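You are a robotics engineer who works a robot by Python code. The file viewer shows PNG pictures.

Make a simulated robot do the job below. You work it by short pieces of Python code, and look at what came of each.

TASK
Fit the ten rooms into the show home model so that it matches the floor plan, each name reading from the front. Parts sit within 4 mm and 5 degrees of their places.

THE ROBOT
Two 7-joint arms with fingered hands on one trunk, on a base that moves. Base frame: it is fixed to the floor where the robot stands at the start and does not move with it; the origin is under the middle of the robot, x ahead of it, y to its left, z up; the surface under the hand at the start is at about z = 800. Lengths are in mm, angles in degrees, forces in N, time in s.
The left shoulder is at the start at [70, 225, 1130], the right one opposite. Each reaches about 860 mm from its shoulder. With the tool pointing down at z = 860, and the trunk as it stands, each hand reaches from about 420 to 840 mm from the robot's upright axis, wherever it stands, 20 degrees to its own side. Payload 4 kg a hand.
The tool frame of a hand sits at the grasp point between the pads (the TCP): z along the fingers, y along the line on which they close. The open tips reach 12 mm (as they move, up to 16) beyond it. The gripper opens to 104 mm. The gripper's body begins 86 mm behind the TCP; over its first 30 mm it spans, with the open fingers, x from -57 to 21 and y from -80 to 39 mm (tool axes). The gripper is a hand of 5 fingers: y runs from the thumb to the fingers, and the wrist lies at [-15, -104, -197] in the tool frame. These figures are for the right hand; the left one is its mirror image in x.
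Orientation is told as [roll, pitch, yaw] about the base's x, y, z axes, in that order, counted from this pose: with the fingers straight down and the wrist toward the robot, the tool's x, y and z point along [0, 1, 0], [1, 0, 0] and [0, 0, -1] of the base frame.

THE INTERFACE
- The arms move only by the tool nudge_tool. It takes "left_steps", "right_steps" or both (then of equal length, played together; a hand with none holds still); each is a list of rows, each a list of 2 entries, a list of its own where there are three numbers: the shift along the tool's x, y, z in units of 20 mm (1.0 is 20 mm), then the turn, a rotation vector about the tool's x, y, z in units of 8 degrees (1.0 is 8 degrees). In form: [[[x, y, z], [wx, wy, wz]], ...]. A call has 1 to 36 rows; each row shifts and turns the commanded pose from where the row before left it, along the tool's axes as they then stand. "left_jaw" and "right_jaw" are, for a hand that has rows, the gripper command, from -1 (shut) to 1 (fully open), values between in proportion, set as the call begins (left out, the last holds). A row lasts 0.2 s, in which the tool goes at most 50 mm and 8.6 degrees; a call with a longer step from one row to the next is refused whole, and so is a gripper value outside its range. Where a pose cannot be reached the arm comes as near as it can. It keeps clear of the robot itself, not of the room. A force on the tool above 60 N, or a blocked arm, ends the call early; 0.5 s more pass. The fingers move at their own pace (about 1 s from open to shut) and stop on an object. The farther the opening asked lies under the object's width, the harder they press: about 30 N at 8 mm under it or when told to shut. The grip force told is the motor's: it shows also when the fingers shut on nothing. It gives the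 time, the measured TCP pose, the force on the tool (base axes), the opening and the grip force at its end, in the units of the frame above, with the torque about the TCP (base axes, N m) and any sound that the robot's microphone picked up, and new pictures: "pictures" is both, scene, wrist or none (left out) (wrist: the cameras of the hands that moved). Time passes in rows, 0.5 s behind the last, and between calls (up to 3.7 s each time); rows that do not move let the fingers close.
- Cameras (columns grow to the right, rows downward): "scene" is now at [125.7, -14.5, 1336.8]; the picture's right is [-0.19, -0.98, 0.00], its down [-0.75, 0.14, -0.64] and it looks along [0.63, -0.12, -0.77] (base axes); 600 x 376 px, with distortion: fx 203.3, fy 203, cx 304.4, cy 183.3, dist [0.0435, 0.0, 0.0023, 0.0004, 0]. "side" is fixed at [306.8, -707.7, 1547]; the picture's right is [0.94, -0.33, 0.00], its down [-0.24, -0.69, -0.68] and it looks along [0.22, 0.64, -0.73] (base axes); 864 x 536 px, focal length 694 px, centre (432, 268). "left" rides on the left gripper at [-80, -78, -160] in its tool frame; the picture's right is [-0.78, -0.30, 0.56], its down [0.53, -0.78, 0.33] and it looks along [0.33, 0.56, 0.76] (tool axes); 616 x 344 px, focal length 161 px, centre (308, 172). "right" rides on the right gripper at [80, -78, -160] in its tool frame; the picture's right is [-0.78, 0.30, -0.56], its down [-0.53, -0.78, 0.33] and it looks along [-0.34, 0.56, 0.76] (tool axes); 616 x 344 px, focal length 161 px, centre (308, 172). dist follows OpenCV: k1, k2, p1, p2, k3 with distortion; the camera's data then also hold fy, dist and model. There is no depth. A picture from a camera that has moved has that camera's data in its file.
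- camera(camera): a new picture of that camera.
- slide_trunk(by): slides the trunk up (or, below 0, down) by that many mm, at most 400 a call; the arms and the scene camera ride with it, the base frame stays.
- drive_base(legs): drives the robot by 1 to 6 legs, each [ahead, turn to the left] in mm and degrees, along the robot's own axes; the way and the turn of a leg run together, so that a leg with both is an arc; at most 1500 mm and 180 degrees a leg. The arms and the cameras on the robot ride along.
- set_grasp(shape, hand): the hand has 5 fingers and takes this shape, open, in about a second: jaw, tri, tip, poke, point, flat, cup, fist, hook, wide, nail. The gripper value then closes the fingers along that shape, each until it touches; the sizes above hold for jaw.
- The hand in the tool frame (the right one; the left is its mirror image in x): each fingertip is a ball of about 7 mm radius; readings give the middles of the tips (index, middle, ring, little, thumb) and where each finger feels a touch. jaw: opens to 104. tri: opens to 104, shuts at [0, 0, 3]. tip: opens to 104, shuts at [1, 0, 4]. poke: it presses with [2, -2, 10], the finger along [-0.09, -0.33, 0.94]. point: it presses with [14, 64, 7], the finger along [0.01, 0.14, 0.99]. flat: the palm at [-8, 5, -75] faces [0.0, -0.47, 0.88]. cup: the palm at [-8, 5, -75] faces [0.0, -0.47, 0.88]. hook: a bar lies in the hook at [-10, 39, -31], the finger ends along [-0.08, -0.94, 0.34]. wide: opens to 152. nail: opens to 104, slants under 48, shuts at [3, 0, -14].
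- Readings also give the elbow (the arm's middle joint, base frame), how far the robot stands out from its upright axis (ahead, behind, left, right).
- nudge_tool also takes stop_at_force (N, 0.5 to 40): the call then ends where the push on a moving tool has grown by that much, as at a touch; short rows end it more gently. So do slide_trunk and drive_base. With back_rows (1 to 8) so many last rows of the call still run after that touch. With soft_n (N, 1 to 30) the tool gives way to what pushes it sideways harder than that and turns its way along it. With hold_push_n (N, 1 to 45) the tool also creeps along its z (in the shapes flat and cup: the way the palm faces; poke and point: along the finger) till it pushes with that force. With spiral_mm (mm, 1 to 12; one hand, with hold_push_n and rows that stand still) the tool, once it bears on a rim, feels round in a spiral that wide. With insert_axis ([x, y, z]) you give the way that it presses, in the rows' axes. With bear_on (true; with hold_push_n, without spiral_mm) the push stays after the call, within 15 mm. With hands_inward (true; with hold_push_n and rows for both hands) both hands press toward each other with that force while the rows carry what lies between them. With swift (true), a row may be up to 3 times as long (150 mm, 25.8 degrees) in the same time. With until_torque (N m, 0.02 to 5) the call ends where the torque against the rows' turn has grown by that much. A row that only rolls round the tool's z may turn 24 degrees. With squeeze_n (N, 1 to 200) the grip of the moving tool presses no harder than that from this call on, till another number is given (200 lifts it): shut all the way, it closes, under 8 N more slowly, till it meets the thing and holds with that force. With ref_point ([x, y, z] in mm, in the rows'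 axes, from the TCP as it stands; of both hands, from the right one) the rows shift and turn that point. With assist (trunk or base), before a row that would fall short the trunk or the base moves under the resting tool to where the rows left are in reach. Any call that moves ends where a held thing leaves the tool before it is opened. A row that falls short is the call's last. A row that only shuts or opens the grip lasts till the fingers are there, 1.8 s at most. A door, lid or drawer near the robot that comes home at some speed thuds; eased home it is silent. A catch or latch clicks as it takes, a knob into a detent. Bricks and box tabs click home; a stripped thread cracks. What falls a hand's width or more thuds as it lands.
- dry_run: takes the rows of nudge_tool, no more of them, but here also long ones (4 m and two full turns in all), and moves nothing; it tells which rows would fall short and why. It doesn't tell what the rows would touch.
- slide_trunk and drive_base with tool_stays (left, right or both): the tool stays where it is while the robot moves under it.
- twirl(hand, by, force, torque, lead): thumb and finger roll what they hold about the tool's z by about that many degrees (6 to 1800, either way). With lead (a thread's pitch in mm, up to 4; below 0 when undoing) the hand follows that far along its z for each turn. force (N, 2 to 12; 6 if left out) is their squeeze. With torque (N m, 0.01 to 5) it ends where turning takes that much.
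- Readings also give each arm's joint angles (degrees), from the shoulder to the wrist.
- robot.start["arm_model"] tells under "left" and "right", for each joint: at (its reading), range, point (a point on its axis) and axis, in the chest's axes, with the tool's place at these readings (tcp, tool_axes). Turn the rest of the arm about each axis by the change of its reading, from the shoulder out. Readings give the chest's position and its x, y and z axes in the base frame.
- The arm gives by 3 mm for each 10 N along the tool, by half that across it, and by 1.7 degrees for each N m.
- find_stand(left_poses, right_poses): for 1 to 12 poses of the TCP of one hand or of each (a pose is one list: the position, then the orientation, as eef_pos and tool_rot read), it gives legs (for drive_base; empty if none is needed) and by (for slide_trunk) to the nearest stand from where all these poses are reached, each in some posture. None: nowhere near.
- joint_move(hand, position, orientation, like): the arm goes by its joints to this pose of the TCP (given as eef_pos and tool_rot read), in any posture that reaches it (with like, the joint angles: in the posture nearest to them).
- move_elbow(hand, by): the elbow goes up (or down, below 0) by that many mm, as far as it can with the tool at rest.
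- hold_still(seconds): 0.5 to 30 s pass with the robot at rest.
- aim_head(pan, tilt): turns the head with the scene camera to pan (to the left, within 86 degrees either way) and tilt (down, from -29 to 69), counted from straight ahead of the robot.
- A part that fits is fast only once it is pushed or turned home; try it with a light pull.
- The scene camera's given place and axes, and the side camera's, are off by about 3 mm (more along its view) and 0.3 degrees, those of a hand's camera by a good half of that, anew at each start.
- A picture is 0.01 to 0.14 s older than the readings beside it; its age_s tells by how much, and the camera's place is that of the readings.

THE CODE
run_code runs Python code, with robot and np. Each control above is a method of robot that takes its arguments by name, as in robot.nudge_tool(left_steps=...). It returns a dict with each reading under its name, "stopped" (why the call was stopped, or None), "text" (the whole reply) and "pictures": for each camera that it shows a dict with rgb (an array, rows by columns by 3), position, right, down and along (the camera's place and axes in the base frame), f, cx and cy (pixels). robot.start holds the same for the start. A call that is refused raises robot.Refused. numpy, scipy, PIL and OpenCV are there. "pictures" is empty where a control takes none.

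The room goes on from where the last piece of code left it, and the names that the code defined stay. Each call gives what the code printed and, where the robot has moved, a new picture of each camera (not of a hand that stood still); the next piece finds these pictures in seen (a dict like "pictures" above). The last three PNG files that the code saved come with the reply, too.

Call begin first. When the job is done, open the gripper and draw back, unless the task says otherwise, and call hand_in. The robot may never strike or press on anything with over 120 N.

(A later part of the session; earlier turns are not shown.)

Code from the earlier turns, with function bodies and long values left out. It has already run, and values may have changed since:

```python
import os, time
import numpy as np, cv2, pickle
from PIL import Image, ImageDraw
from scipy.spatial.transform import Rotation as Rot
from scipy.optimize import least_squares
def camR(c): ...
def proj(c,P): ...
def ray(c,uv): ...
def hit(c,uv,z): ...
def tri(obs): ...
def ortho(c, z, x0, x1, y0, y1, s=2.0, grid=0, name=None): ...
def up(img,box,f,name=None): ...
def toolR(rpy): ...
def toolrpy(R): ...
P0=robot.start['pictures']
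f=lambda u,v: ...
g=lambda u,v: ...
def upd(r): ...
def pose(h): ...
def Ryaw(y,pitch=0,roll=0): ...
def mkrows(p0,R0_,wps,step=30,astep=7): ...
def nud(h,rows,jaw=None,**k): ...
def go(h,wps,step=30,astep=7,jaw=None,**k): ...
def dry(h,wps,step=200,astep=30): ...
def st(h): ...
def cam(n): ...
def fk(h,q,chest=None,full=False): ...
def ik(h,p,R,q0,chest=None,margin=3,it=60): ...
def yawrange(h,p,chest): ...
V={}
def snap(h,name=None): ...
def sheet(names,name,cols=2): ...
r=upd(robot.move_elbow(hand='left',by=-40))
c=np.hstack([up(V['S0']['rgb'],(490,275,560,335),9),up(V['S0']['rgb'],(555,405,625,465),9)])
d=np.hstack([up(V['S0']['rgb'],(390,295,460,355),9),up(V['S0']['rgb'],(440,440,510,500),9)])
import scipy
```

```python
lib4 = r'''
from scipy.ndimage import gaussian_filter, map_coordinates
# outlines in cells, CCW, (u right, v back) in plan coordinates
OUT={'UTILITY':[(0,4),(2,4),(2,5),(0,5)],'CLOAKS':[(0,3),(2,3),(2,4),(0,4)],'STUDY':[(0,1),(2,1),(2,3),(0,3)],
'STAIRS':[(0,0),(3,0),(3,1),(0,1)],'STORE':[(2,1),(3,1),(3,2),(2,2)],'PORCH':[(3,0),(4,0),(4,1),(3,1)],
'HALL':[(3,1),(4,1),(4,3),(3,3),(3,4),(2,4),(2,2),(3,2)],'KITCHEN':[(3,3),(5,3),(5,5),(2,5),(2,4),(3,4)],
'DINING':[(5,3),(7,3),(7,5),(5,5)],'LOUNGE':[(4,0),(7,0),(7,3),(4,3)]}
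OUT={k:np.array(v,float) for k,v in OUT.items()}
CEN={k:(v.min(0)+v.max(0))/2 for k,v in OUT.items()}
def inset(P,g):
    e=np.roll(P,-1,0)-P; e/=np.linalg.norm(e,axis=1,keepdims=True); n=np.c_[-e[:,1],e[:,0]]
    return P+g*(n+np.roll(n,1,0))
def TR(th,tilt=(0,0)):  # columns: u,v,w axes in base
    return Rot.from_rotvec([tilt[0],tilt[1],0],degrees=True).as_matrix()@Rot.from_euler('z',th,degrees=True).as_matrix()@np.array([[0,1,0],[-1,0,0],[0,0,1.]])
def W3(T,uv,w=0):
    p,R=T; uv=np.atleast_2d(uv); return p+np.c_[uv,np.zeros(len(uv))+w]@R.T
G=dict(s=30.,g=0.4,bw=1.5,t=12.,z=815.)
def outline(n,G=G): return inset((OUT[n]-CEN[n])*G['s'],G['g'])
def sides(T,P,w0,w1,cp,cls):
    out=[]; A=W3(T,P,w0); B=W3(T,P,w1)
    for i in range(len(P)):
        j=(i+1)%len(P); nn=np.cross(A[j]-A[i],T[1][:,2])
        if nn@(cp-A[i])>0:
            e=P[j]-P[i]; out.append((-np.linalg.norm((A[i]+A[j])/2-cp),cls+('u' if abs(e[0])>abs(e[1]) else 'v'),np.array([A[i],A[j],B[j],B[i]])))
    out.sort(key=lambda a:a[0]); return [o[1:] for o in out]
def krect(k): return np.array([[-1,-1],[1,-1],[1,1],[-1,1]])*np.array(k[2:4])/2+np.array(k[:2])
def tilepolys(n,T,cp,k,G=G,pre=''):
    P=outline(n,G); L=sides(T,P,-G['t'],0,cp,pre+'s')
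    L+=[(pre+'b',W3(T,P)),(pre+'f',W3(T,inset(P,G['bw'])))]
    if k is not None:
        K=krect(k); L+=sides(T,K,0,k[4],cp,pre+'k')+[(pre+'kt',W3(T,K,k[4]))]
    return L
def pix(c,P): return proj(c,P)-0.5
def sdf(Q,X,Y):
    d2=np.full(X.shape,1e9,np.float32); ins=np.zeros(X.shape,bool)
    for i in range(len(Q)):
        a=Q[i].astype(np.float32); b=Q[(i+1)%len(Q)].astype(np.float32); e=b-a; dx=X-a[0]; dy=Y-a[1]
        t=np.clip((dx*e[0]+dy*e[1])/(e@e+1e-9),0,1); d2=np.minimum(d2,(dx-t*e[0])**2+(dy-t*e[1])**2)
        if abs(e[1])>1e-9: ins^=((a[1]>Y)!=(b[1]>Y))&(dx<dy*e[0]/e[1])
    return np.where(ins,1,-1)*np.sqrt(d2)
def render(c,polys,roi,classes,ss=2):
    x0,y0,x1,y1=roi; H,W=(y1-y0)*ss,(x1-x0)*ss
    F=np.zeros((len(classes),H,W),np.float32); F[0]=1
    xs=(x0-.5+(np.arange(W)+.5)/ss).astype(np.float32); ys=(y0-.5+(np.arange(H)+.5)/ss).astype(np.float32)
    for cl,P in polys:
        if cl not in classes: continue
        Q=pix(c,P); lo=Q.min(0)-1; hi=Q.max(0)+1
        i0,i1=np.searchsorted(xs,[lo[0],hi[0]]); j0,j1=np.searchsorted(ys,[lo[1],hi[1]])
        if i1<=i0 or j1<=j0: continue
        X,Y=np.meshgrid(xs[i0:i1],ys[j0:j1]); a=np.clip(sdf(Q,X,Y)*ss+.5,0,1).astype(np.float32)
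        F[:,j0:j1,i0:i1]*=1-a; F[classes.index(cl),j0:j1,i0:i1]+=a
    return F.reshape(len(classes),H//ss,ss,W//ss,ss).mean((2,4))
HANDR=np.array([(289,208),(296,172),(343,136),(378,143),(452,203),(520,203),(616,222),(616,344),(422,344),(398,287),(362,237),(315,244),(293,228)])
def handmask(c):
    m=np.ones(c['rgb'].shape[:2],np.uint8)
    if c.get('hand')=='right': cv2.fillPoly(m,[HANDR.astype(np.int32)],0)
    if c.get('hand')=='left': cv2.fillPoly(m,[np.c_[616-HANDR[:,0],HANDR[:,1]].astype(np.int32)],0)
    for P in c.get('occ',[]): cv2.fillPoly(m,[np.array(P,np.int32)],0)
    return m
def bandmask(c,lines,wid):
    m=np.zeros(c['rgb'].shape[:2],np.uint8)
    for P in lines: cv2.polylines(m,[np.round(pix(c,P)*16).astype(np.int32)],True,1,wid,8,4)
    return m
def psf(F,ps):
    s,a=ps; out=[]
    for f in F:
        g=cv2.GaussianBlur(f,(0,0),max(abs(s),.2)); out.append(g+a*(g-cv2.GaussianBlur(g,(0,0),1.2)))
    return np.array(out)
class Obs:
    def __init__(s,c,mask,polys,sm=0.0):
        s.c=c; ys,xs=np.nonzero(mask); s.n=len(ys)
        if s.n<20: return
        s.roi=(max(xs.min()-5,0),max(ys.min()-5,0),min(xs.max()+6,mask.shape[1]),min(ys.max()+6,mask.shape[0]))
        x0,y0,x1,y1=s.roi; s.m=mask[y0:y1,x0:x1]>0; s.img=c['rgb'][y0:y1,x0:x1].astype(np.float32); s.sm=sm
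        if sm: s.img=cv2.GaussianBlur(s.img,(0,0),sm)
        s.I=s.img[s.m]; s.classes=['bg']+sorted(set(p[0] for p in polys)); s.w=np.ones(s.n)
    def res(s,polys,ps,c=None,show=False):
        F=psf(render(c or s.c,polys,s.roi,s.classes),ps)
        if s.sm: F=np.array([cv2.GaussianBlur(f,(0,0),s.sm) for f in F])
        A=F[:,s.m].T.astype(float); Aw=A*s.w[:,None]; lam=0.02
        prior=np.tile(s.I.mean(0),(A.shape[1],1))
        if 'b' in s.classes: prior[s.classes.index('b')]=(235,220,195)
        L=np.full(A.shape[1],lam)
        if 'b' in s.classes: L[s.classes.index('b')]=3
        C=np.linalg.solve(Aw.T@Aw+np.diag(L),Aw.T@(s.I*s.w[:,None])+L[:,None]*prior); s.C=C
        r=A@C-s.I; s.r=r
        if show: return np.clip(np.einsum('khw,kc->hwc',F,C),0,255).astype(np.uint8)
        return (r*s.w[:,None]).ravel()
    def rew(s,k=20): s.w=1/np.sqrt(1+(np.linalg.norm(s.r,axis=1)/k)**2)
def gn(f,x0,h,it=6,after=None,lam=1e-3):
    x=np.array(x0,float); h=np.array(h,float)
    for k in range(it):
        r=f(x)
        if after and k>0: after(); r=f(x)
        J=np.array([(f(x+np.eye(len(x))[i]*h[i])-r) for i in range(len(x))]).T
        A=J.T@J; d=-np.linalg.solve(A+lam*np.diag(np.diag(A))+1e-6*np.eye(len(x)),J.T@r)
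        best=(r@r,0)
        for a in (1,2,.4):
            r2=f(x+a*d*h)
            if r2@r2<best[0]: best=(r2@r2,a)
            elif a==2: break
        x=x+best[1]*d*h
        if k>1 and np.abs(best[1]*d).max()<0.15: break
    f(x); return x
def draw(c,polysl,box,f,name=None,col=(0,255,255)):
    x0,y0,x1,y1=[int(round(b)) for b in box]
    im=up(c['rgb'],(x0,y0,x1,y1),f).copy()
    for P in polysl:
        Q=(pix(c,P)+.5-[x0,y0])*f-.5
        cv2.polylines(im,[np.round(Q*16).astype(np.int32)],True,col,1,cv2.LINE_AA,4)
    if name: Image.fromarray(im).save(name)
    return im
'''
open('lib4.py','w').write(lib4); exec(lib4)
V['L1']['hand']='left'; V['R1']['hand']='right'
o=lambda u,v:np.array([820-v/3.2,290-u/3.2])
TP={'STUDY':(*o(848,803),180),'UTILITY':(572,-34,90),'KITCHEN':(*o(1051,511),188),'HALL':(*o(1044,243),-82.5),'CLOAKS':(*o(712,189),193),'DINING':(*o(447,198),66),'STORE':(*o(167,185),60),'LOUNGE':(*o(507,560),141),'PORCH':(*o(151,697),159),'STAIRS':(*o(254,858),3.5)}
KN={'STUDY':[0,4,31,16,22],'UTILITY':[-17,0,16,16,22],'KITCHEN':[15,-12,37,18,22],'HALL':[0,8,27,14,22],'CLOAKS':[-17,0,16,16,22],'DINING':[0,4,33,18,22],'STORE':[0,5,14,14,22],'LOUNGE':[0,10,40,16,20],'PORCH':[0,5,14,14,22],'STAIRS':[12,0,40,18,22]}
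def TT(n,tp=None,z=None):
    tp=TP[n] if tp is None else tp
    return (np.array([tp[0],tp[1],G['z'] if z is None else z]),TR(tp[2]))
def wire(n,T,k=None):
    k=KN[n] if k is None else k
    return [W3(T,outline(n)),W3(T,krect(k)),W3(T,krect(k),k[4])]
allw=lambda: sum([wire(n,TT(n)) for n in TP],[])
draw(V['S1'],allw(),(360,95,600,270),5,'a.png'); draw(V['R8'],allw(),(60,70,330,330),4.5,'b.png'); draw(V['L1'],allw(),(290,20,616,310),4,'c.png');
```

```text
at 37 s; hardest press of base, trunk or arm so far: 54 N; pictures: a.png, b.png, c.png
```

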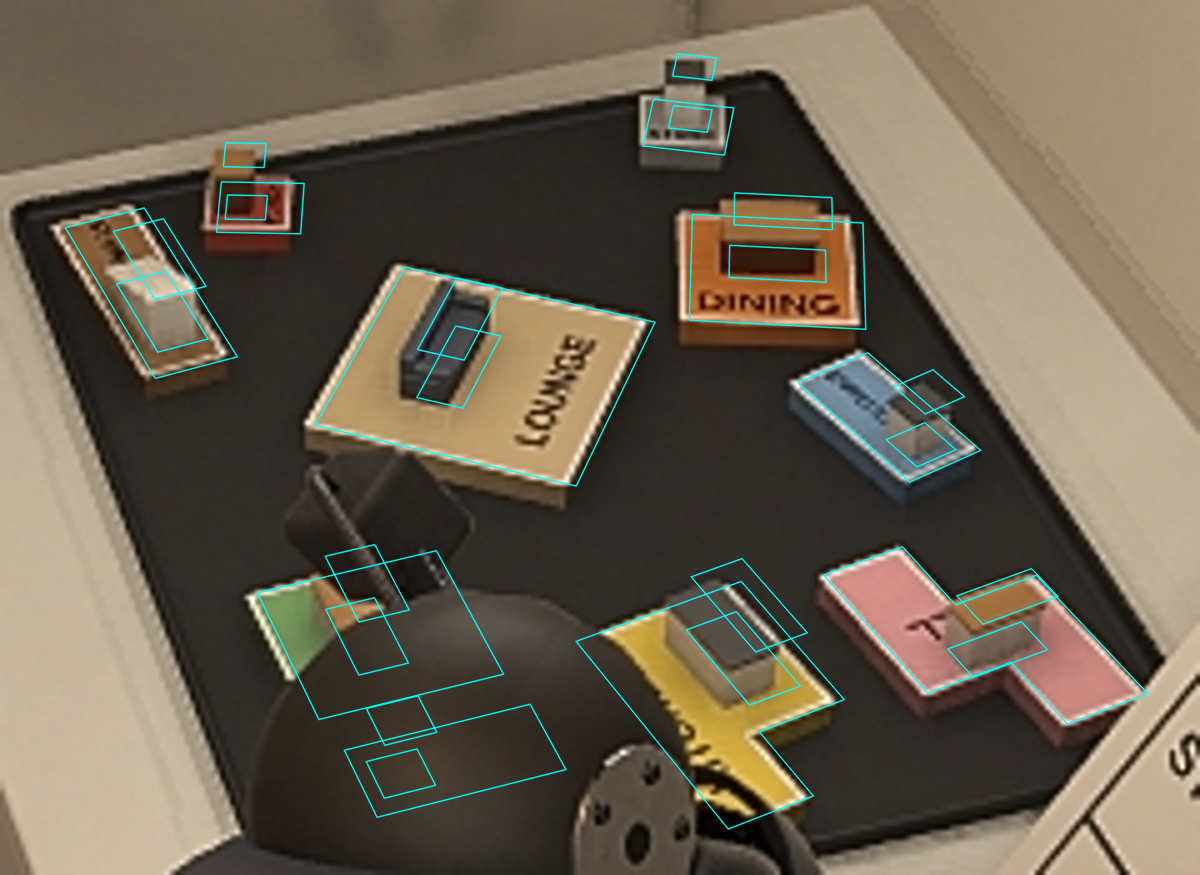

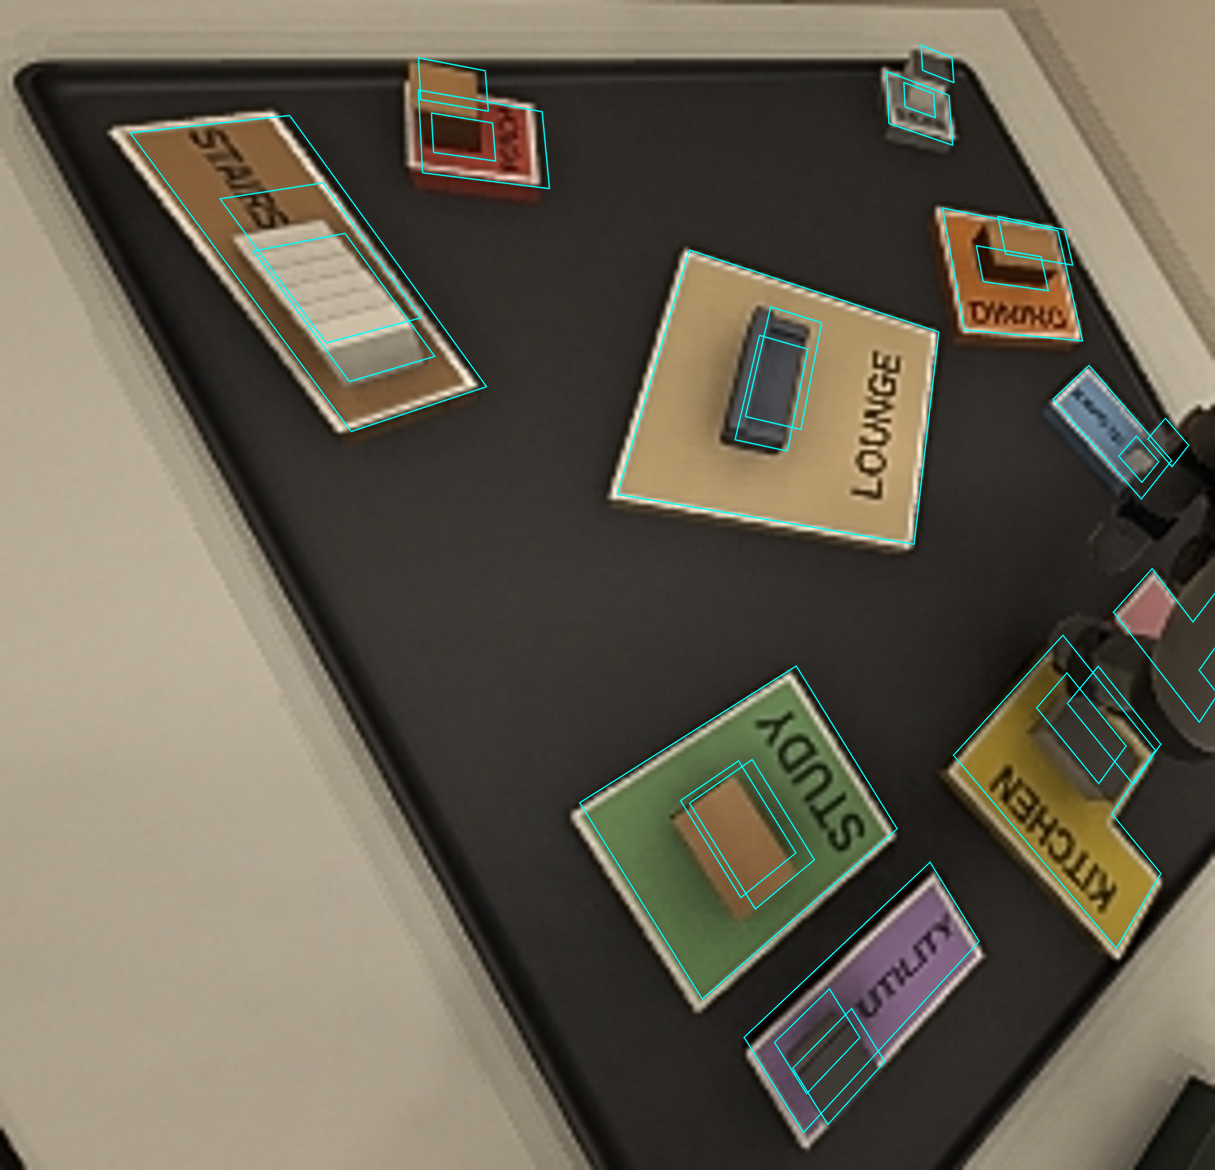

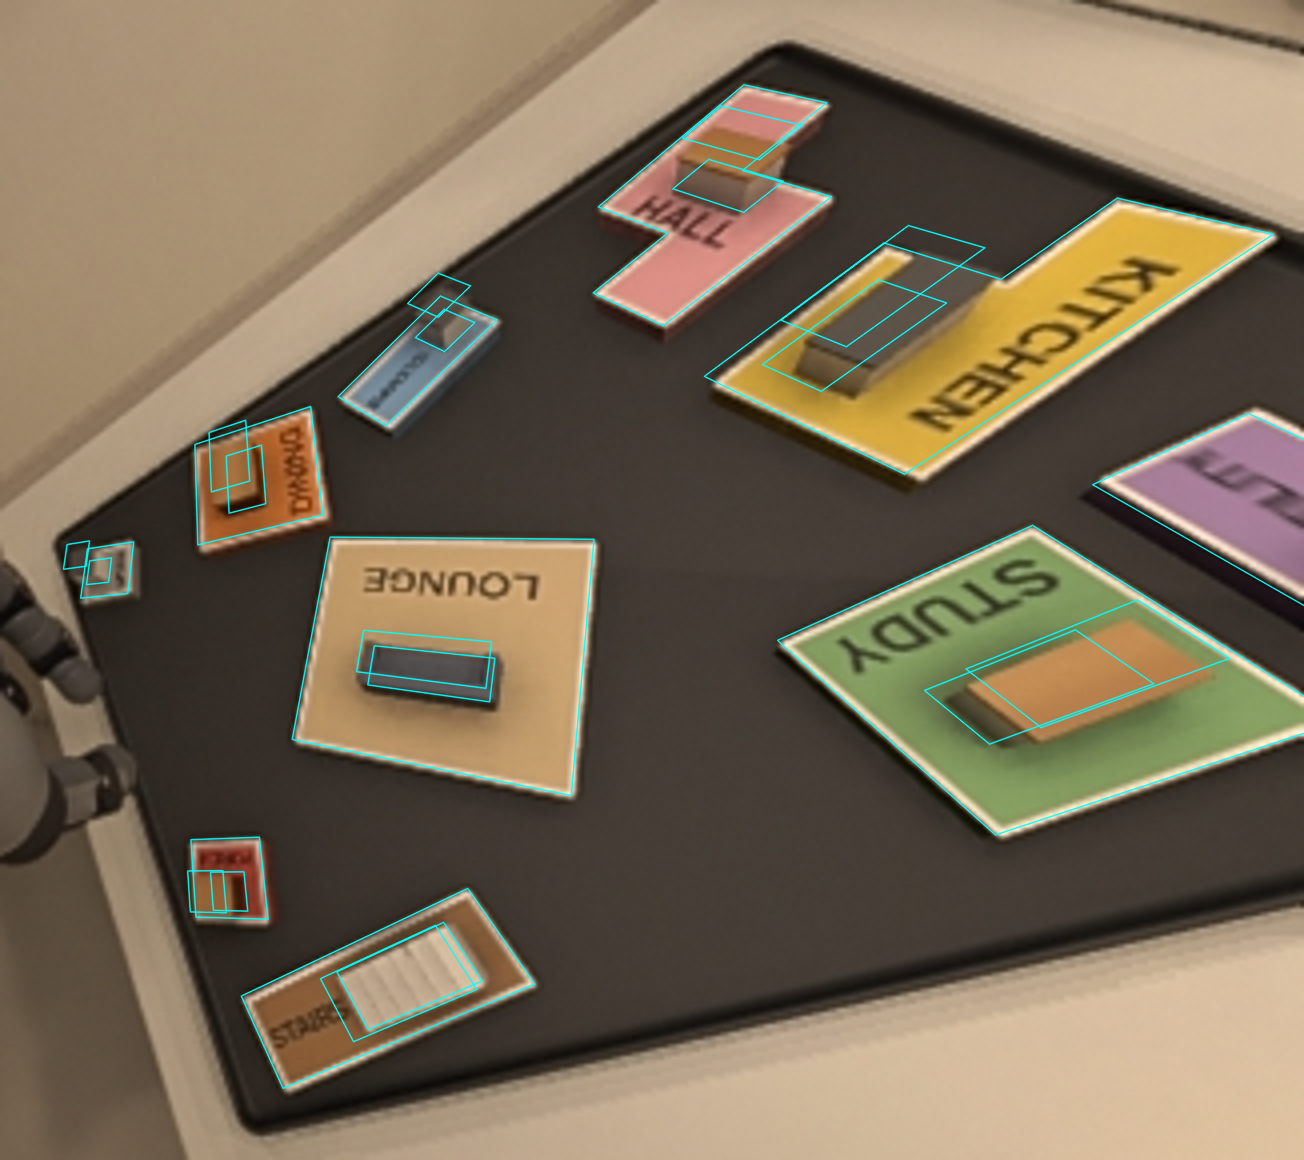

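```python
lib5 = r'''
def hullmask(c,P,dil):
    m=np.zeros(c['rgb'].shape[:2],np.uint8)
    cv2.fillConvexPoly(m,cv2.convexHull(np.round(pix(c,P)).astype(np.int32)),1)
    return cv2.dilate(m,cv2.getStructuringElement(cv2.MORPH_ELLIPSE,(2*dil+1,2*dil+1))) if dil else m
def knobpts(n,T):
    k=KN[n]; return np.r_[W3(T,krect(k)),W3(T,krect(k),k[4])]
def tilemask(c,n,T,wid=5):
    m=bandmask(c,[W3(T,inset(outline(n),.7))],wid)
    tot=m.sum()
    m&=handmask(c); m&=1-hullmask(c,knobpts(n,T),1)
    return m,tot
PS={'right':(0.5,0.6),'left':(0.7,0.),'side':(0.5,0.6)}
def fit_tile(c,n,tp,z=None,coarse=True):
    ps=PS[c.get('hand','side')]; x=np.array(tp,float)
    for sm,wid in ([(1.2,8),(0,4)] if coarse else [(0,4)]):
        T=TT(n,x,z); m,tot=tilemask(c,n,T,wid)
        if m.sum()<60: return None
        f0=lambda x: tilepolys(n,TT(n,x,z),c['position'],None)
        ob=Obs(c,m,f0(x),sm)
        x=gn(lambda x:ob.res(f0(x),ps),x,[.3,.3,.4],it=6,after=ob.rew)
    return x,np.sqrt((ob.r**2).mean()),ob
'''
open('lib5.py','w').write(lib5); exec(lib5)
for n in KN: KN[n][4]=17
KN['KITCHEN'][1]=-10
TP['KITCHEN']=(658.5,-38.5,188);TP['UTILITY']=(570,-34,90)
V['S1']['occ']=[[(412,186),(455,182),(460,212),(492,225),(525,258),(530,300),(380,300),(400,240),(425,212)]]
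V['S0']['occ']=[[(300,0),(440,0),(555,130),(555,190),(525,190),(495,140),(450,130),(425,200),(400,200),(395,290),(280,290)]]
t0=time.time(); M=[]
for vn,c in V.items():
    for n in TP:
        q=pix(c,W3(TT(n),outline(n))); H,W=c['rgb'].shape[:2]
        if (q<2).any() or (q[:,0]>W-3).any() or (q[:,1]>H-3).any() or ((W3(TT(n),outline(n))-c['position'])@c['along']<50).any(): continue
        m,tot=tilemask(c,n,TT(n))
        if m.sum()<0.7*tot: continue
        o_=fit_tile(c,n,TP[n])
        if o_ is None: continue
        M.append((vn,n,o_[0],o_[1],o_[2].n))
for n in TP:
    for m in M:
        if m[1]==n: print(n,m[0],m[2],round(m[3],1),m[4])
print(time.time()-t0)
```

```text
STUDY S0 [566.02  24.93 180.67] 20.7 558
STUDY R3 [566.5   25.56 180.63] 18.7 556
STUDY R4 [565.07  26.75 180.46] 20.7 318
STUDY R6 [566.53  23.35 180.48] 19.0 1074
STUDY R7 [565.3   23.17 180.66] 28.5 1183
STUDY R8 [566.76  23.48 180.57] 19.0 1005
STUDY R9 [565.58  25.18 180.55] 13.6 563
UTILITY R1 [571.4  -36.79  90.31] 30.9 750
UTILITY S0 [570.31 -36.17  90.06] 26.8 407
UTILITY R3 [570.69 -35.66  90.18] 21.0 353
UTILITY R6 [570.36 -38.4   89.65] 23.5 619
UTILITY R7 [569.68 -38.19  89.7 ] 22.9 608
UTILITY R8 [570.74 -37.4   89.44] 23.7 654
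UTILITY R9 [569.43 -35.6   89.68] 21.5 512
KITCHEN L1 [657.89 -38.2  189.82] 13.6 1482
KITCHEN R1 [657.83 -39.33 189.84] 26.3 892
KITCHEN S0 [656.51 -39.   189.93] 18.9 649
KITCHEN R2 [658.15 -40.03 189.84] 25.3 1247
KITCHEN R3 [657.24 -38.32 189.91] 17.8 480
KITCHEN R6 [656.55 -41.32 189.68] 15.3 714
KITCHEN R7 [656.94 -40.79 190.03] 27.3 706
KITCHEN R8 [657.21 -40.49 189.82] 17.5 639
HALL L1 [742.97 -36.03 -82.42] 15.4 946
HALL R1 [744.75 -37.18 -82.49] 23.6 741
HALL S0 [742.88 -36.73 -82.42] 24.8 637
HALL S1 [742.88 -36.73 -82.42] 25.9 637
HALL R2 [744.65 -38.08 -82.52] 26.4 940
HALL R3 [743.63 -36.27 -82.74] 16.1 380
HALL R6 [742.81 -39.22 -82.66] 19.8 570
CLOAKS L1 [758.88  67.37 193.4 ] 16.0 343
CLOAKS S1 [758.88  68.41 193.75] 20.7 315
CLOAKS R6 [759.38  65.72 193.38] 18.9 362
CLOAKS R7 [758.72  66.17 193.75] 15.9 381
DINING L1 [755.02 150.71  67.89] 13.8 498
DINING S1 [755.31 152.93  68.08] 20.3 414
DINING R3 [756.29 153.58  68.44] 23.6 257
DINING R6 [755.95 150.24  67.79] 19.3 574
DINING R7 [754.97 150.82  68.03] 18.4 674
DINING R8 [756.2  150.99  67.9 ] 15.4 407
STORE S1 [761.5  241.94  67.42] 22.6 175
STORE R7 [761.27 239.73  67.52] 18.5 332
LOUNGE L1 [643.71 131.43 140.96] 12.4 1245
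LOUNGE S1 [642.24 133.03 141.02] 16.1 724
LOUNGE R3 [642.84 133.75 141.07] 15.2 635
LOUNGE R6 [642.88 131.27 140.88] 32.5 1617
LOUNGE R7 [641.93 131.45 141.09] 32.9 1720
LOUNGE R8 [643.   131.46 140.89] 21.1 1113
PORCH L1 [601.   243.26 158.8 ] 12.0 260
PORCH R8 [600.42 245.08 158.78] 21.3 298
STAIRS L1 [551.   210.24   4.12] 16.4 900
STAIRS S1 [548.12 212.78   4.29] 20.9 347
STAIRS R8 [549.55 211.99   4.08] 27.2 1021
STAIRS R9 [548.4  212.27   4.09] 15.5 387
36.24039578437805
at 37 s; hardest press of base, trunk or arm so far: 54 N; pictures: none, as the robot has not moved
```

```python
lib6 = r'''
def corr(c,d):
    c2=dict(c); R=camR(c); U,S_,Vt=np.linalg.svd(R); R=U@Vt
    c2['position']=c['position']+np.array(d[:3])@R
    R2=Rot.from_rotvec(d[3:6],degrees=True).as_matrix().T@R
    c2['right'],c2['down'],c2['along']=R2
    return c2
# frame: x,y,th, A,B,zg, a,b,zr, ai,bi,zf
def frect(F,k):
    a,b,z=F[3+3*k:6+3*k]; T=(np.array([F[0],F[1],z]),TR(F[2]))
    return W3(T,np.array([[-a,-b],[a,-b],[a,b],[-a,b]]))
def frame_edges(c,F,srch=3.,kinds=(0,1,2)):
    img=c['rgb'].astype(np.float32); hm=handmask(c); H,W=hm.shape
    ch=[img.mean(2),img[...,1]-img[...,0],-img[...,1]]   # each rises going outward
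    out=[]
    for k in kinds:
        Q=frect(F,k)
        for i in range(4):
            A,B=Q[i],Q[(i+1)%4]; nn=np.cross(B-A,[0,0,1.]); nn/=np.linalg.norm(nn)
            if nn@(c['position']-A)>-5: continue
            for t in np.linspace(.06,.94,24):
                if i==0 and k>0 and abs(t-.5)<.08: continue
                P=A+t*(B-A)
                if (P-c['position'])@c['along']<40: continue
                q=pix(c,P); e=pix(c,P+(B-A)*.002)-q; e/=np.linalg.norm(e); n2=np.array([-e[1],e[0]])
                if n2@(pix(c,P+nn)-q)<0: n2=-n2
                if not(6<q[0]<W-7 and 6<q[1]<H-7): continue
                ss=np.arange(-srch-.5,srch+.51,.25); pts=q+ss[:,None,None]*n2+np.array([-1.5,-.75,0,.75,1.5])[None,:,None]*e
                if not hm[np.clip(pts[...,1].round().astype(int),0,H-1),np.clip(pts[...,0].round().astype(int),0,W-1)].all(): continue
                pr=map_coordinates(ch[k],[pts[...,1],pts[...,0]],order=1).mean(1)
                g=pr[4:]-pr[:-4]; j=g.argmax()
                if g[j]<(15 if k==1 else 25) or j in (0,len(g)-1): continue
                w=np.clip(g-.5*g[j],0,None); w[np.abs(np.arange(len(g))-j)>5]=0
                out.append((k,i,q+n2*(w@ss[2:-2])/w.sum()))
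    return out
def edge_res(c,F,E):
    if not len(E): return np.zeros(0)
    r=[]; L={}
    for k,i,q in E:
        if (k,i) not in L:
            Q=frect(F,k); A,B=Q[i]-c['position'],Q[(i+1)%4]-c['position']; l=camR(c)@np.cross(A,B); L[k,i]=l/np.linalg.norm(l[:2])
        l=L[k,i]; r.append(l[0]*(q[0]+.5-c['cx'])+l[1]*(q[1]+.5-c['cy'])+l[2]*c['f'])
    return np.array(r)
'''
open('lib6.py','w').write(lib6); exec(lib6)
V['S2']=seen['side']; V['S2']['occ']=[[(330,60),(470,60),(470,150),(432,240),(420,320),(400,395),(300,395)]]
FR=np.array([548,-271,-0.7,125,95,820,114,84,830,106,76,820.])
names=list(TP); CAL={'right':np.zeros(6),'side':np.zeros(6),'left':np.zeros(6)}
ck=lambda c:c.get('hand','side')
obsT=[(vn,n,pix(V[vn],TT(n,x)[0]),min(1,np.sqrt(cnt/600))) for vn,n,x,e,cnt in M]
fv=['R1','R2','R3','R4','R5','R6','R7','S0']
x=np.r_[FR,np.zeros(18),815,np.array([TP[n][:2] for n in names]).ravel()]
def unpack(x): return x[:12],{'right':x[12:18],'side':x[18:24],'left':x[24:30]},x[30],x[31:].reshape(-1,2)
def resid(x,det=False):
    F,cal,z,xy=unpack(x); C={vn:corr(c,cal[ck(c)]) for vn,c in V.items()}
    rt=[(pix(C[vn],np.r_[xy[names.index(n)],z])-q)*w for vn,n,q,w in obsT]
    re={vn:edge_res(C[vn],F,E[vn]) for vn in fv}
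    if det: return rt,re
    pr=np.r_[cal['right']/np.r_[[2]*3,[.2]*3],cal['left']/np.r_[[2]*3,[.2]*3],cal['side']/np.r_[3,3,6,[.3]*3]]
    return np.r_[np.ravel(rt)/.25,np.concatenate(list(re.values()))/.8,pr]
for srch in (5,3,2):
    F,cal,z,xy=unpack(x)
    E={vn:frame_edges(corr(V[vn],cal[ck(V[vn])]),F,srch) for vn in fv}
    x=least_squares(resid,x,loss='soft_l1').x
    F,cal,z,xy=unpack(x); print(F,cal,z)
rt,re=resid(x,True)
for vn in V:
    a=np.array([r for r,o_ in zip(rt,obsT) if o_[0]==vn])
    if len(a): print(vn,'tiles',a.mean(0),a.std(0))
for vn in fv:
    print(vn,{(k,i):round(float(np.median([r for r,e in zip(re[vn],E[vn]) if e[:2]==(k,i)])),2) for k,i in sorted(set(e[:2] for e in E[vn]))})
print(dict(zip(names,xy)))
```

```text
[ 544.89 -268.75   -0.44  127.22   94.19  818.88  113.22   82.28  830.43  106.88   75.98  820.96] {'right': array([-2.02,  0.97,  0.25,  0.05, -0.33, -0.26]), 'side': array([ 0.66,  3.36,  1.41,  0.09, -0.15, -0.21]), 'left': array([-0.36,  4.23, -2.88, -0.06,  0.05, -0.12])} 814.0542043563106
[ 544.87 -268.76   -0.44  127.24   94.2   818.86  113.22   82.27  830.46  106.85   75.97  821.01] {'right': array([-2.01,  0.94,  0.26,  0.04, -0.34, -0.26]), 'side': array([ 0.67,  3.39,  1.53,  0.09, -0.15, -0.21]), 'left': array([-0.35,  4.25, -2.87, -0.06,  0.05, -0.12])} 814.0337433709321
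[ 544.88 -268.76   -0.44  127.25   94.21  818.82  113.21   82.26  830.51  106.85   75.97  821.02] {'right': array([-2.02,  0.93,  0.26,  0.04, -0.34, -0.27]), 'side': array([ 0.68,  3.35,  1.53,  0.09, -0.15, -0.21]), 'left': array([-0.35,  4.25, -2.86, -0.06,  0.05, -0.12])} 814.0272215321786
L1 tiles [-0.01  0.01] [0.05 0.1 ]
R1 tiles [1.04 0.46] [0.29 0.04]
S0 tiles [-0.07 -0.26] [0.06 0.1 ]
S1 tiles [0.07 0.03] [0.23 0.14]
R2 tiles [-0.04  0.08] [0.06 0.05]
R3 tiles [ 0.72 -0.14] [0.16 0.04]
R4 tiles [0.7  0.07] [0. 0.]
R6 tiles [-0.08  0.02] [0.12 0.28]
R7 tiles [0.03 0.09] [0.2  0.17]
R8 tiles [-0.42 -0.08] [0.3  0.17]
R9 tiles [ 0.55 -0.06] [0.1  0.14]
R1 {(0, 0): -0.33, (0, 1): -0.32, (0, 2): 0.23, (0, 3): 0.03, (1, 0): -0.15, (1, 1): -0.19, (1, 2): 0.41, (1, 3): 0.01, (2, 0): -0.2, (2, 1): -0.25, (2, 2): 0.33, (2, 3): 0.13}
R2 {(0, 0): -0.13, (0, 1): 0.23, (0, 2): 0.48, (0, 3): -0.22, (1, 0): -0.19, (1, 1): 0.26, (1, 2): 0.65, (1, 3): -0.39, (2, 0): -0.07, (2, 1): 0.16, (2, 2): 0.55, (2, 3): -0.26}
R3 {(0, 0): 0.14, (0, 1): -0.22, (0, 2): 0.08, (0, 3): -0.29, (1, 1): -0.05, (1, 2): 0.12, (1, 3): -0.18, (2, 1): -0.18, (2, 2): 0.04, (2, 3): -0.18}
R4 {(0, 0): 0.49, (0, 2): -0.45, (0, 3): -0.25, (1, 2): -0.51, (1, 3): -0.11, (2, 2): -0.54, (2, 3): -0.14}
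R5 {(0, 0): 0.35, (0, 1): -0.86, (0, 2): -0.4, (0, 3): 0.22, (1, 0): 0.44, (1, 1): -0.76, (1, 2): -0.27, (1, 3): 0.31, (2, 0): 0.5, (2, 1): -0.99, (2, 2): -0.34, (2, 3): 0.49}
R6 {(0, 1): 1.31, (1, 1): 0.11, (2, 0): -0.23, (2, 1): 0.01, (2, 2): -0.12}
R7 {(0, 2): -0.28, (1, 1): 0.95, (1, 2): 0.08, (2, 1): 0.81, (2, 2): -0.08}
S0 {(0, 2): -0.06, (0, 3): 0.18, (1, 2): -0.03, (1, 3): 0.04, (2, 2): 0.07, (2, 3): 0.02}
{'STUDY': array([563.34,  24.61]), 'UTILITY': array([567.93, -36.13]), 'KITCHEN': array([654.11, -38.46]), 'HALL': array([739.97, -36.15]), 'CLOAKS': array([755.5 ,  68.38]), 'DINING': array([751.47, 152.44]), 'STORE': array([757.33, 241.59]), 'LOUNGE': array([639.13, 132.8 ]), 'PORCH': array([596.35, 244.93]), 'STAIRS': array([545.82, 211.71])}
at 37 s; hardest press of base, trunk or arm so far: 54 N; pictures: none, as the robot has not moved
```

```python
vns=list(V)
def resid2(x,det=False):
    F,cal,z,xy=unpack(x[:51]); pv=x[51:].reshape(-1,6)
    C={vn:corr(V[vn],cal[ck(V[vn])]+(pv[i] if vn[0]!='S' else 0)) for i,vn in enumerate(vns)}
    rt=[(pix(C[vn],np.r_[xy[names.index(n)],z])-q)*w for vn,n,q,w in obsT]
    re={vn:edge_res(C[vn],F,E[vn]) for vn in fv}
    if det: return rt,re,C
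    pr=np.r_[cal['right']/np.r_[[1.5]*3,[.17]*3],cal['left']/np.r_[[1.5]*3,[.17]*3],cal['side']/np.r_[3,3,6,[.3]*3],(pv/np.r_[[.7]*3,[.15]*3]).ravel()]
    return np.r_[np.ravel(rt)/.1,np.concatenate(list(re.values()))/.3,pr]
x2=least_squares(resid2,np.r_[x,np.zeros(6*len(vns))]).x
F,cal,z,xy=unpack(x2[:51]); print(F,cal,z)
rt,re,C=resid2(x2,True)
for i,vn in enumerate(vns):
    a=np.array([r for r,o_ in zip(rt,obsT) if o_[0]==vn])
    print(vn,x2[51+6*i:57+6*i],'tiles',np.sqrt((a**2).mean()) if len(a) else None,'edges',re[vn].std() if vn in re else None, V[vn]['age_s'])
FR=F.copy(); CAL={k:v.copy() for k,v in cal.items()}; G['z']=z
for i,n in enumerate(names): TP[n]=(*xy[i],float(np.median([m[2][2] for m in M if m[1]==n])))
print(TP)
# sizes
for n,vn in [('LOUNGE','R7'),('LOUNGE','R6'),('LOUNGE','L1'),('STUDY','R7'),('STUDY','R8'),('STUDY','R6'),('UTILITY','R7'),('STAIRS','R8'),('STAIRS','L1'),('KITCHEN','L1'),('KITCHEN','R2'),('PORCH','L1'),('PORCH','R8'),('HALL','R2'),('DINING','R7')]:
    c=C[vn]; m,_=tilemask(c,n,TT(n),5); P=outline(n); sz=P.max(0)-P.min(0)
    def f0(x):
        T=TT(n,x[:3]); Q=P*(1+x[3:5]/sz)
        return sides(T,Q,-12,0,c['position'],'s')+[('b',W3(T,Q)),('f',W3(T,inset(Q,x[5])))]
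    x0=np.r_[TP[n],0,0,1.5,PS[ck(c)]]; ob=Obs(c,m,f0(x0))
    xx=gn(lambda x:ob.res(f0(x),x[6:8]),x0,[.3,.3,.3,.3,.3,.2,.05,.1],it=8,after=ob.rew)
    print(n,vn,xx[:3]-TP[n],'size',sz+xx[3:5],'bw',xx[5:],np.sqrt((ob.r**2).mean()).round(1))
src=np.array([(380+u/3-.5,100+v/3-.5) for u,v in [(789,235),(1158,677),(829,977),(548,528)]],np.float32)
Hm=cv2.getPerspectiveTransform(src,np.array([(100,100),(940,100),(940,700),(100,700)],np.float32))
im=cv2.warpPerspective(V['S0']['rgb'],Hm,(1040,850),flags=cv2.INTER_CUBIC)
for i in range(8):
    for j in range(6): cv2.circle(im,(100+120*i,100+120*j),4,(255,0,0),-1)
Image.fromarray(im).save('a.png')
```

```text
[ 544.63 -268.94   -0.84  124.71   92.72  823.49  111.23   81.31  834.2   105.11   75.2   824.47] {'right': array([-2.14,  1.16, -0.01,  0.01,  0.09,  0.  ]), 'side': array([-0.85,  0.38,  2.11, -0.04,  0.01,  0.1 ]), 'left': array([-0.66,  1.87, -2.56,  0.04,  0.04,  0.03])} 814.4114853650901
L1 [-0.14  0.41 -0.56  0.03  0.03  0.03] tiles 0.03398399532643199 edges None 0.025
R1 [-0.85  0.08  0.38 -0.11 -0.06  0.05] tiles 0.07692183864558343 edges 0.08230366101872416 0.031
S0 [-0. -0. -0. -0.  0.  0.] tiles 0.04363572762513491 edges 0.04530817537625375 0.046
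S1 [-0.  0.  0. -0.  0.  0.] tiles 0.047102518299020714 edges None 0.042
R2 [-0.89  0.67 -0.18 -0.01 -0.08  0.07] tiles 0.04807040205302117 edges 0.06286387381761815 0.027
R3 [ 0.31  0.09  0.35 -0.03 -0.07  0.06] tiles 0.03092295871410117 edges 0.10678119961843253 0.05
R4 [ 0.26  0.55 -0.3  -0.09  0.05 -0.07] tiles 0.023849806022483773 edges 0.05519077280974222 0.04
R5 [ 0.56 -0.65  0.14  0.05  0.09  0.11] tiles None edges 0.09161072921475051 0.04
R6 [-0.43 -0.15 -0.01  0.09  0.04 -0.07] tiles 0.09766983550964513 edges 0.40468151722671186 0.046
R7 [-0.03  0.08  0.64  0.09  0.03  0.07] tiles 0.12923382043645273 edges 0.09320892291863772 0.034
R8 [-0.15 -0.36 -0.11  0.01 -0.03 -0.08] tiles 0.07048966151408455 edges None 0.056
R9 [ 0.75 -0.06 -0.91  0.02  0.09 -0.12] tiles 0.04725428582504866 edges None 0.028
S2 [0. 0. 0. 0. 0. 0.] tiles None edges None 0.029
{'STUDY': (np.float64(565.03982700266), np.float64(24.031450506356688), 180.57226270447944), 'UTILITY': (np.float64(569.1957552268302), np.float64(-37.03162035754947), 89.70143078468104), 'KITCHEN': (np.float64(655.3058956928104), np.float64(-39.78561042847457), 189.83972766181103), 'HALL': (np.float64(741.3072729626116), np.float64(-37.85317353965885), -82.49443252710816), 'CLOAKS': (np.float64(757.4324556978845), np.float64(66.72711579674855), 193.571916644169), 'DINING': (np.float64(753.79939589209), np.float64(150.9446473121492), 67.96614032571912), 'STORE': (np.float64(760.0866844505815), np.float64(239.45937577722896), 67.47025068287539), 'LOUNGE': (np.float64(641.1226147742535), np.float64(131.65323781316937), 140.992828275975), 'PORCH': (np.float64(598.3521741864397), np.float64(244.61382370917778), 158.79187873784636), 'STAIRS': (np.float64(547.7100523244354), np.float64(211.505065429322), 4.10786981406713)}
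LOUNGE R7 [ 0.03 -0.56 -0.01] size [89.75 89.63] bw [1.73 0.37 0.52] 9.4
LOUNGE R6 [ 0.1  -0.37 -0.04] size [89.91 89.68] bw [1.77 0.34 0.42] 8.9
LOUNGE L1 [ 0.02 -0.13 -0.13] size [89.46 89.61] bw [1.42 0.61 0.13] 7.8
STUDY R7 [ 0.05 -0.24  0.05] size [59.65 59.56] bw [1.71 0.38 0.69] 7.5
STUDY R8 [ 0.21  0.02 -0.02] size [59.76 59.78] bw [1.73 0.36 0.55] 9.6
STUDY R6 [ 0.01 -0.07  0.01] size [59.77 59.7 ] bw [1.74 0.41 0.87] 8.1
UTILITY R7 [-0.07 -0.14  0.09] size [59.53 29.72] bw [1.63 0.43 0.87] 13.3
STAIRS R8 [-0.05 -0.12  0.01] size [89.7  29.66] bw [1.57 0.47 0.87] 15.1
STAIRS L1 [ 0.04 -0.05 -0.08] size [89.55 29.65] bw [1.56 0.62 0.69] 14.0
KITCHEN L1 [-0.08 -0.02 -0.13] size [89.81 59.65] bw [ 1.44  0.61 -0.1 ] 12.5
KITCHEN R2 [ 0.33 -0.21 -0.16] size [89.67 59.89] bw [1.71 0.39 0.27] 12.2
PORCH L1 [-0.08  0.11 -0.39] size [29.16 29.04] bw [1.07 0.71 1.12] 8.8
PORCH R8 [-0.03  0.2  -0.15] size [29.79 29.56] bw [1.68 0.41 0.37] 13.1
HALL R2 [ 0.31 -0.19 -0.34] size [60.31 89.56] bw [1.77 0.33 0.17] 18.5
DINING R7 [ 0.13 -0.13  0.06] size [59.82 59.68] bw [1.65 0.39 0.22] 10.6
at 37 s; hardest press of base, trunk or arm so far: 54 N; pictures: a.png
```

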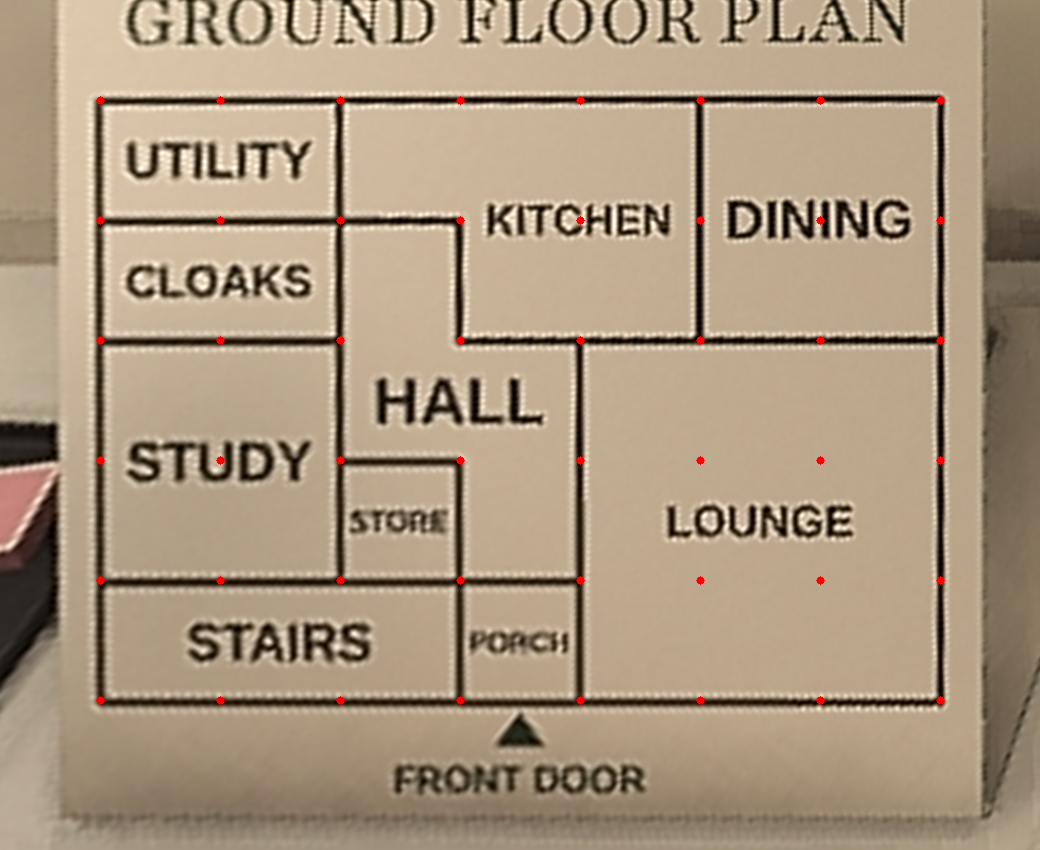

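```python
G.update(g=0.15,bw=1.7); PS={'right':(0.38,0.55),'left':(0.61,0.1),'side':(0.38,0.55)}
TP={n:tuple(map(float,v)) for n,v in TP.items()}
t0=time.time()
for n in TP:
    if n=='STAIRS': continue
    vs=[m[0] for m in M if m[1]==n]; vs=sorted(vs,key=lambda v:-[m[4] for m in M if m[1]==n and m[0]==v][0])[:5]
    if n in('STORE','PORCH'): vs=list(set(vs+['L1','S1','R8']))
    k=np.array(KN[n],float); T=TT(n)
    for sm in (1.0,0):
        obs=[]
        for vn in vs:
            c=C[vn]; m=hullmask(c,np.r_[W3(T,krect(k)),W3(T,krect(k),k[4])],3 if sm else 2)&handmask(c)
            ob=Obs(c,m,tilepolys(n,T,c['position'],k),sm)
            if ob.n>20: obs.append(ob)
        k=gn(lambda k:np.concatenate([ob.res(tilepolys(n,T,ob.c['position'],k),PS[ck(ob.c)]) for ob in obs]),k,[.3]*5,it=6,after=lambda:[ob.rew() for ob in obs])
    KN[n]=list(map(float,k)); print(n,k,vs)
print(time.time()-t0)
draw(C['S1'],allw(),(360,95,600,270),5,'a.png'); draw(C['R8'],allw(),(60,70,330,330),4.5,'b.png')
Image.fromarray(np.vstack([up(V['R2']['rgb'],(0,0,215,130),6),up(V['R1']['rgb'],(0,20,215,130),6)])).save('c.png')
```

```text
STUDY [-0.06  5.97 30.7  15.68 16.  ] ['R7', 'R6', 'R8', 'R9', 'S0']
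UTILITY [-16.3    0.1   14.84  15.74  17.04] ['R1', 'R8', 'R6', 'R7', 'R9']
KITCHEN [14.65 -7.64 34.9  18.95 16.34] ['L1', 'R2', 'R1', 'R6', 'R7']
HALL [ 0.1   6.22 26.15 15.04 18.14] ['L1', 'R2', 'R1', 'S0', 'S1']
CLOAKS [-16.65  -0.59  15.21  16.29  15.38] ['R7', 'R6', 'L1', 'S1']
DINING [ 0.29  6.98 32.06 21.5  14.42] ['R7', 'R6', 'L1', 'S1', 'R8']
STORE [ 0.83  7.09 15.35 16.15 15.39] ['L1', 'R8', 'S1', 'R7']
LOUNGE [ 0.4  12.14 43.89 18.02 13.1 ] ['R7', 'R6', 'L1', 'R8', 'S1']
PORCH [ 1.07  5.26 15.71 13.95 15.89] ['L1', 'S1', 'R8']
33.06083011627197
at 37 s; hardest press of base, trunk or arm so far: 54 N; pictures: a.png, b.png, c.png
```

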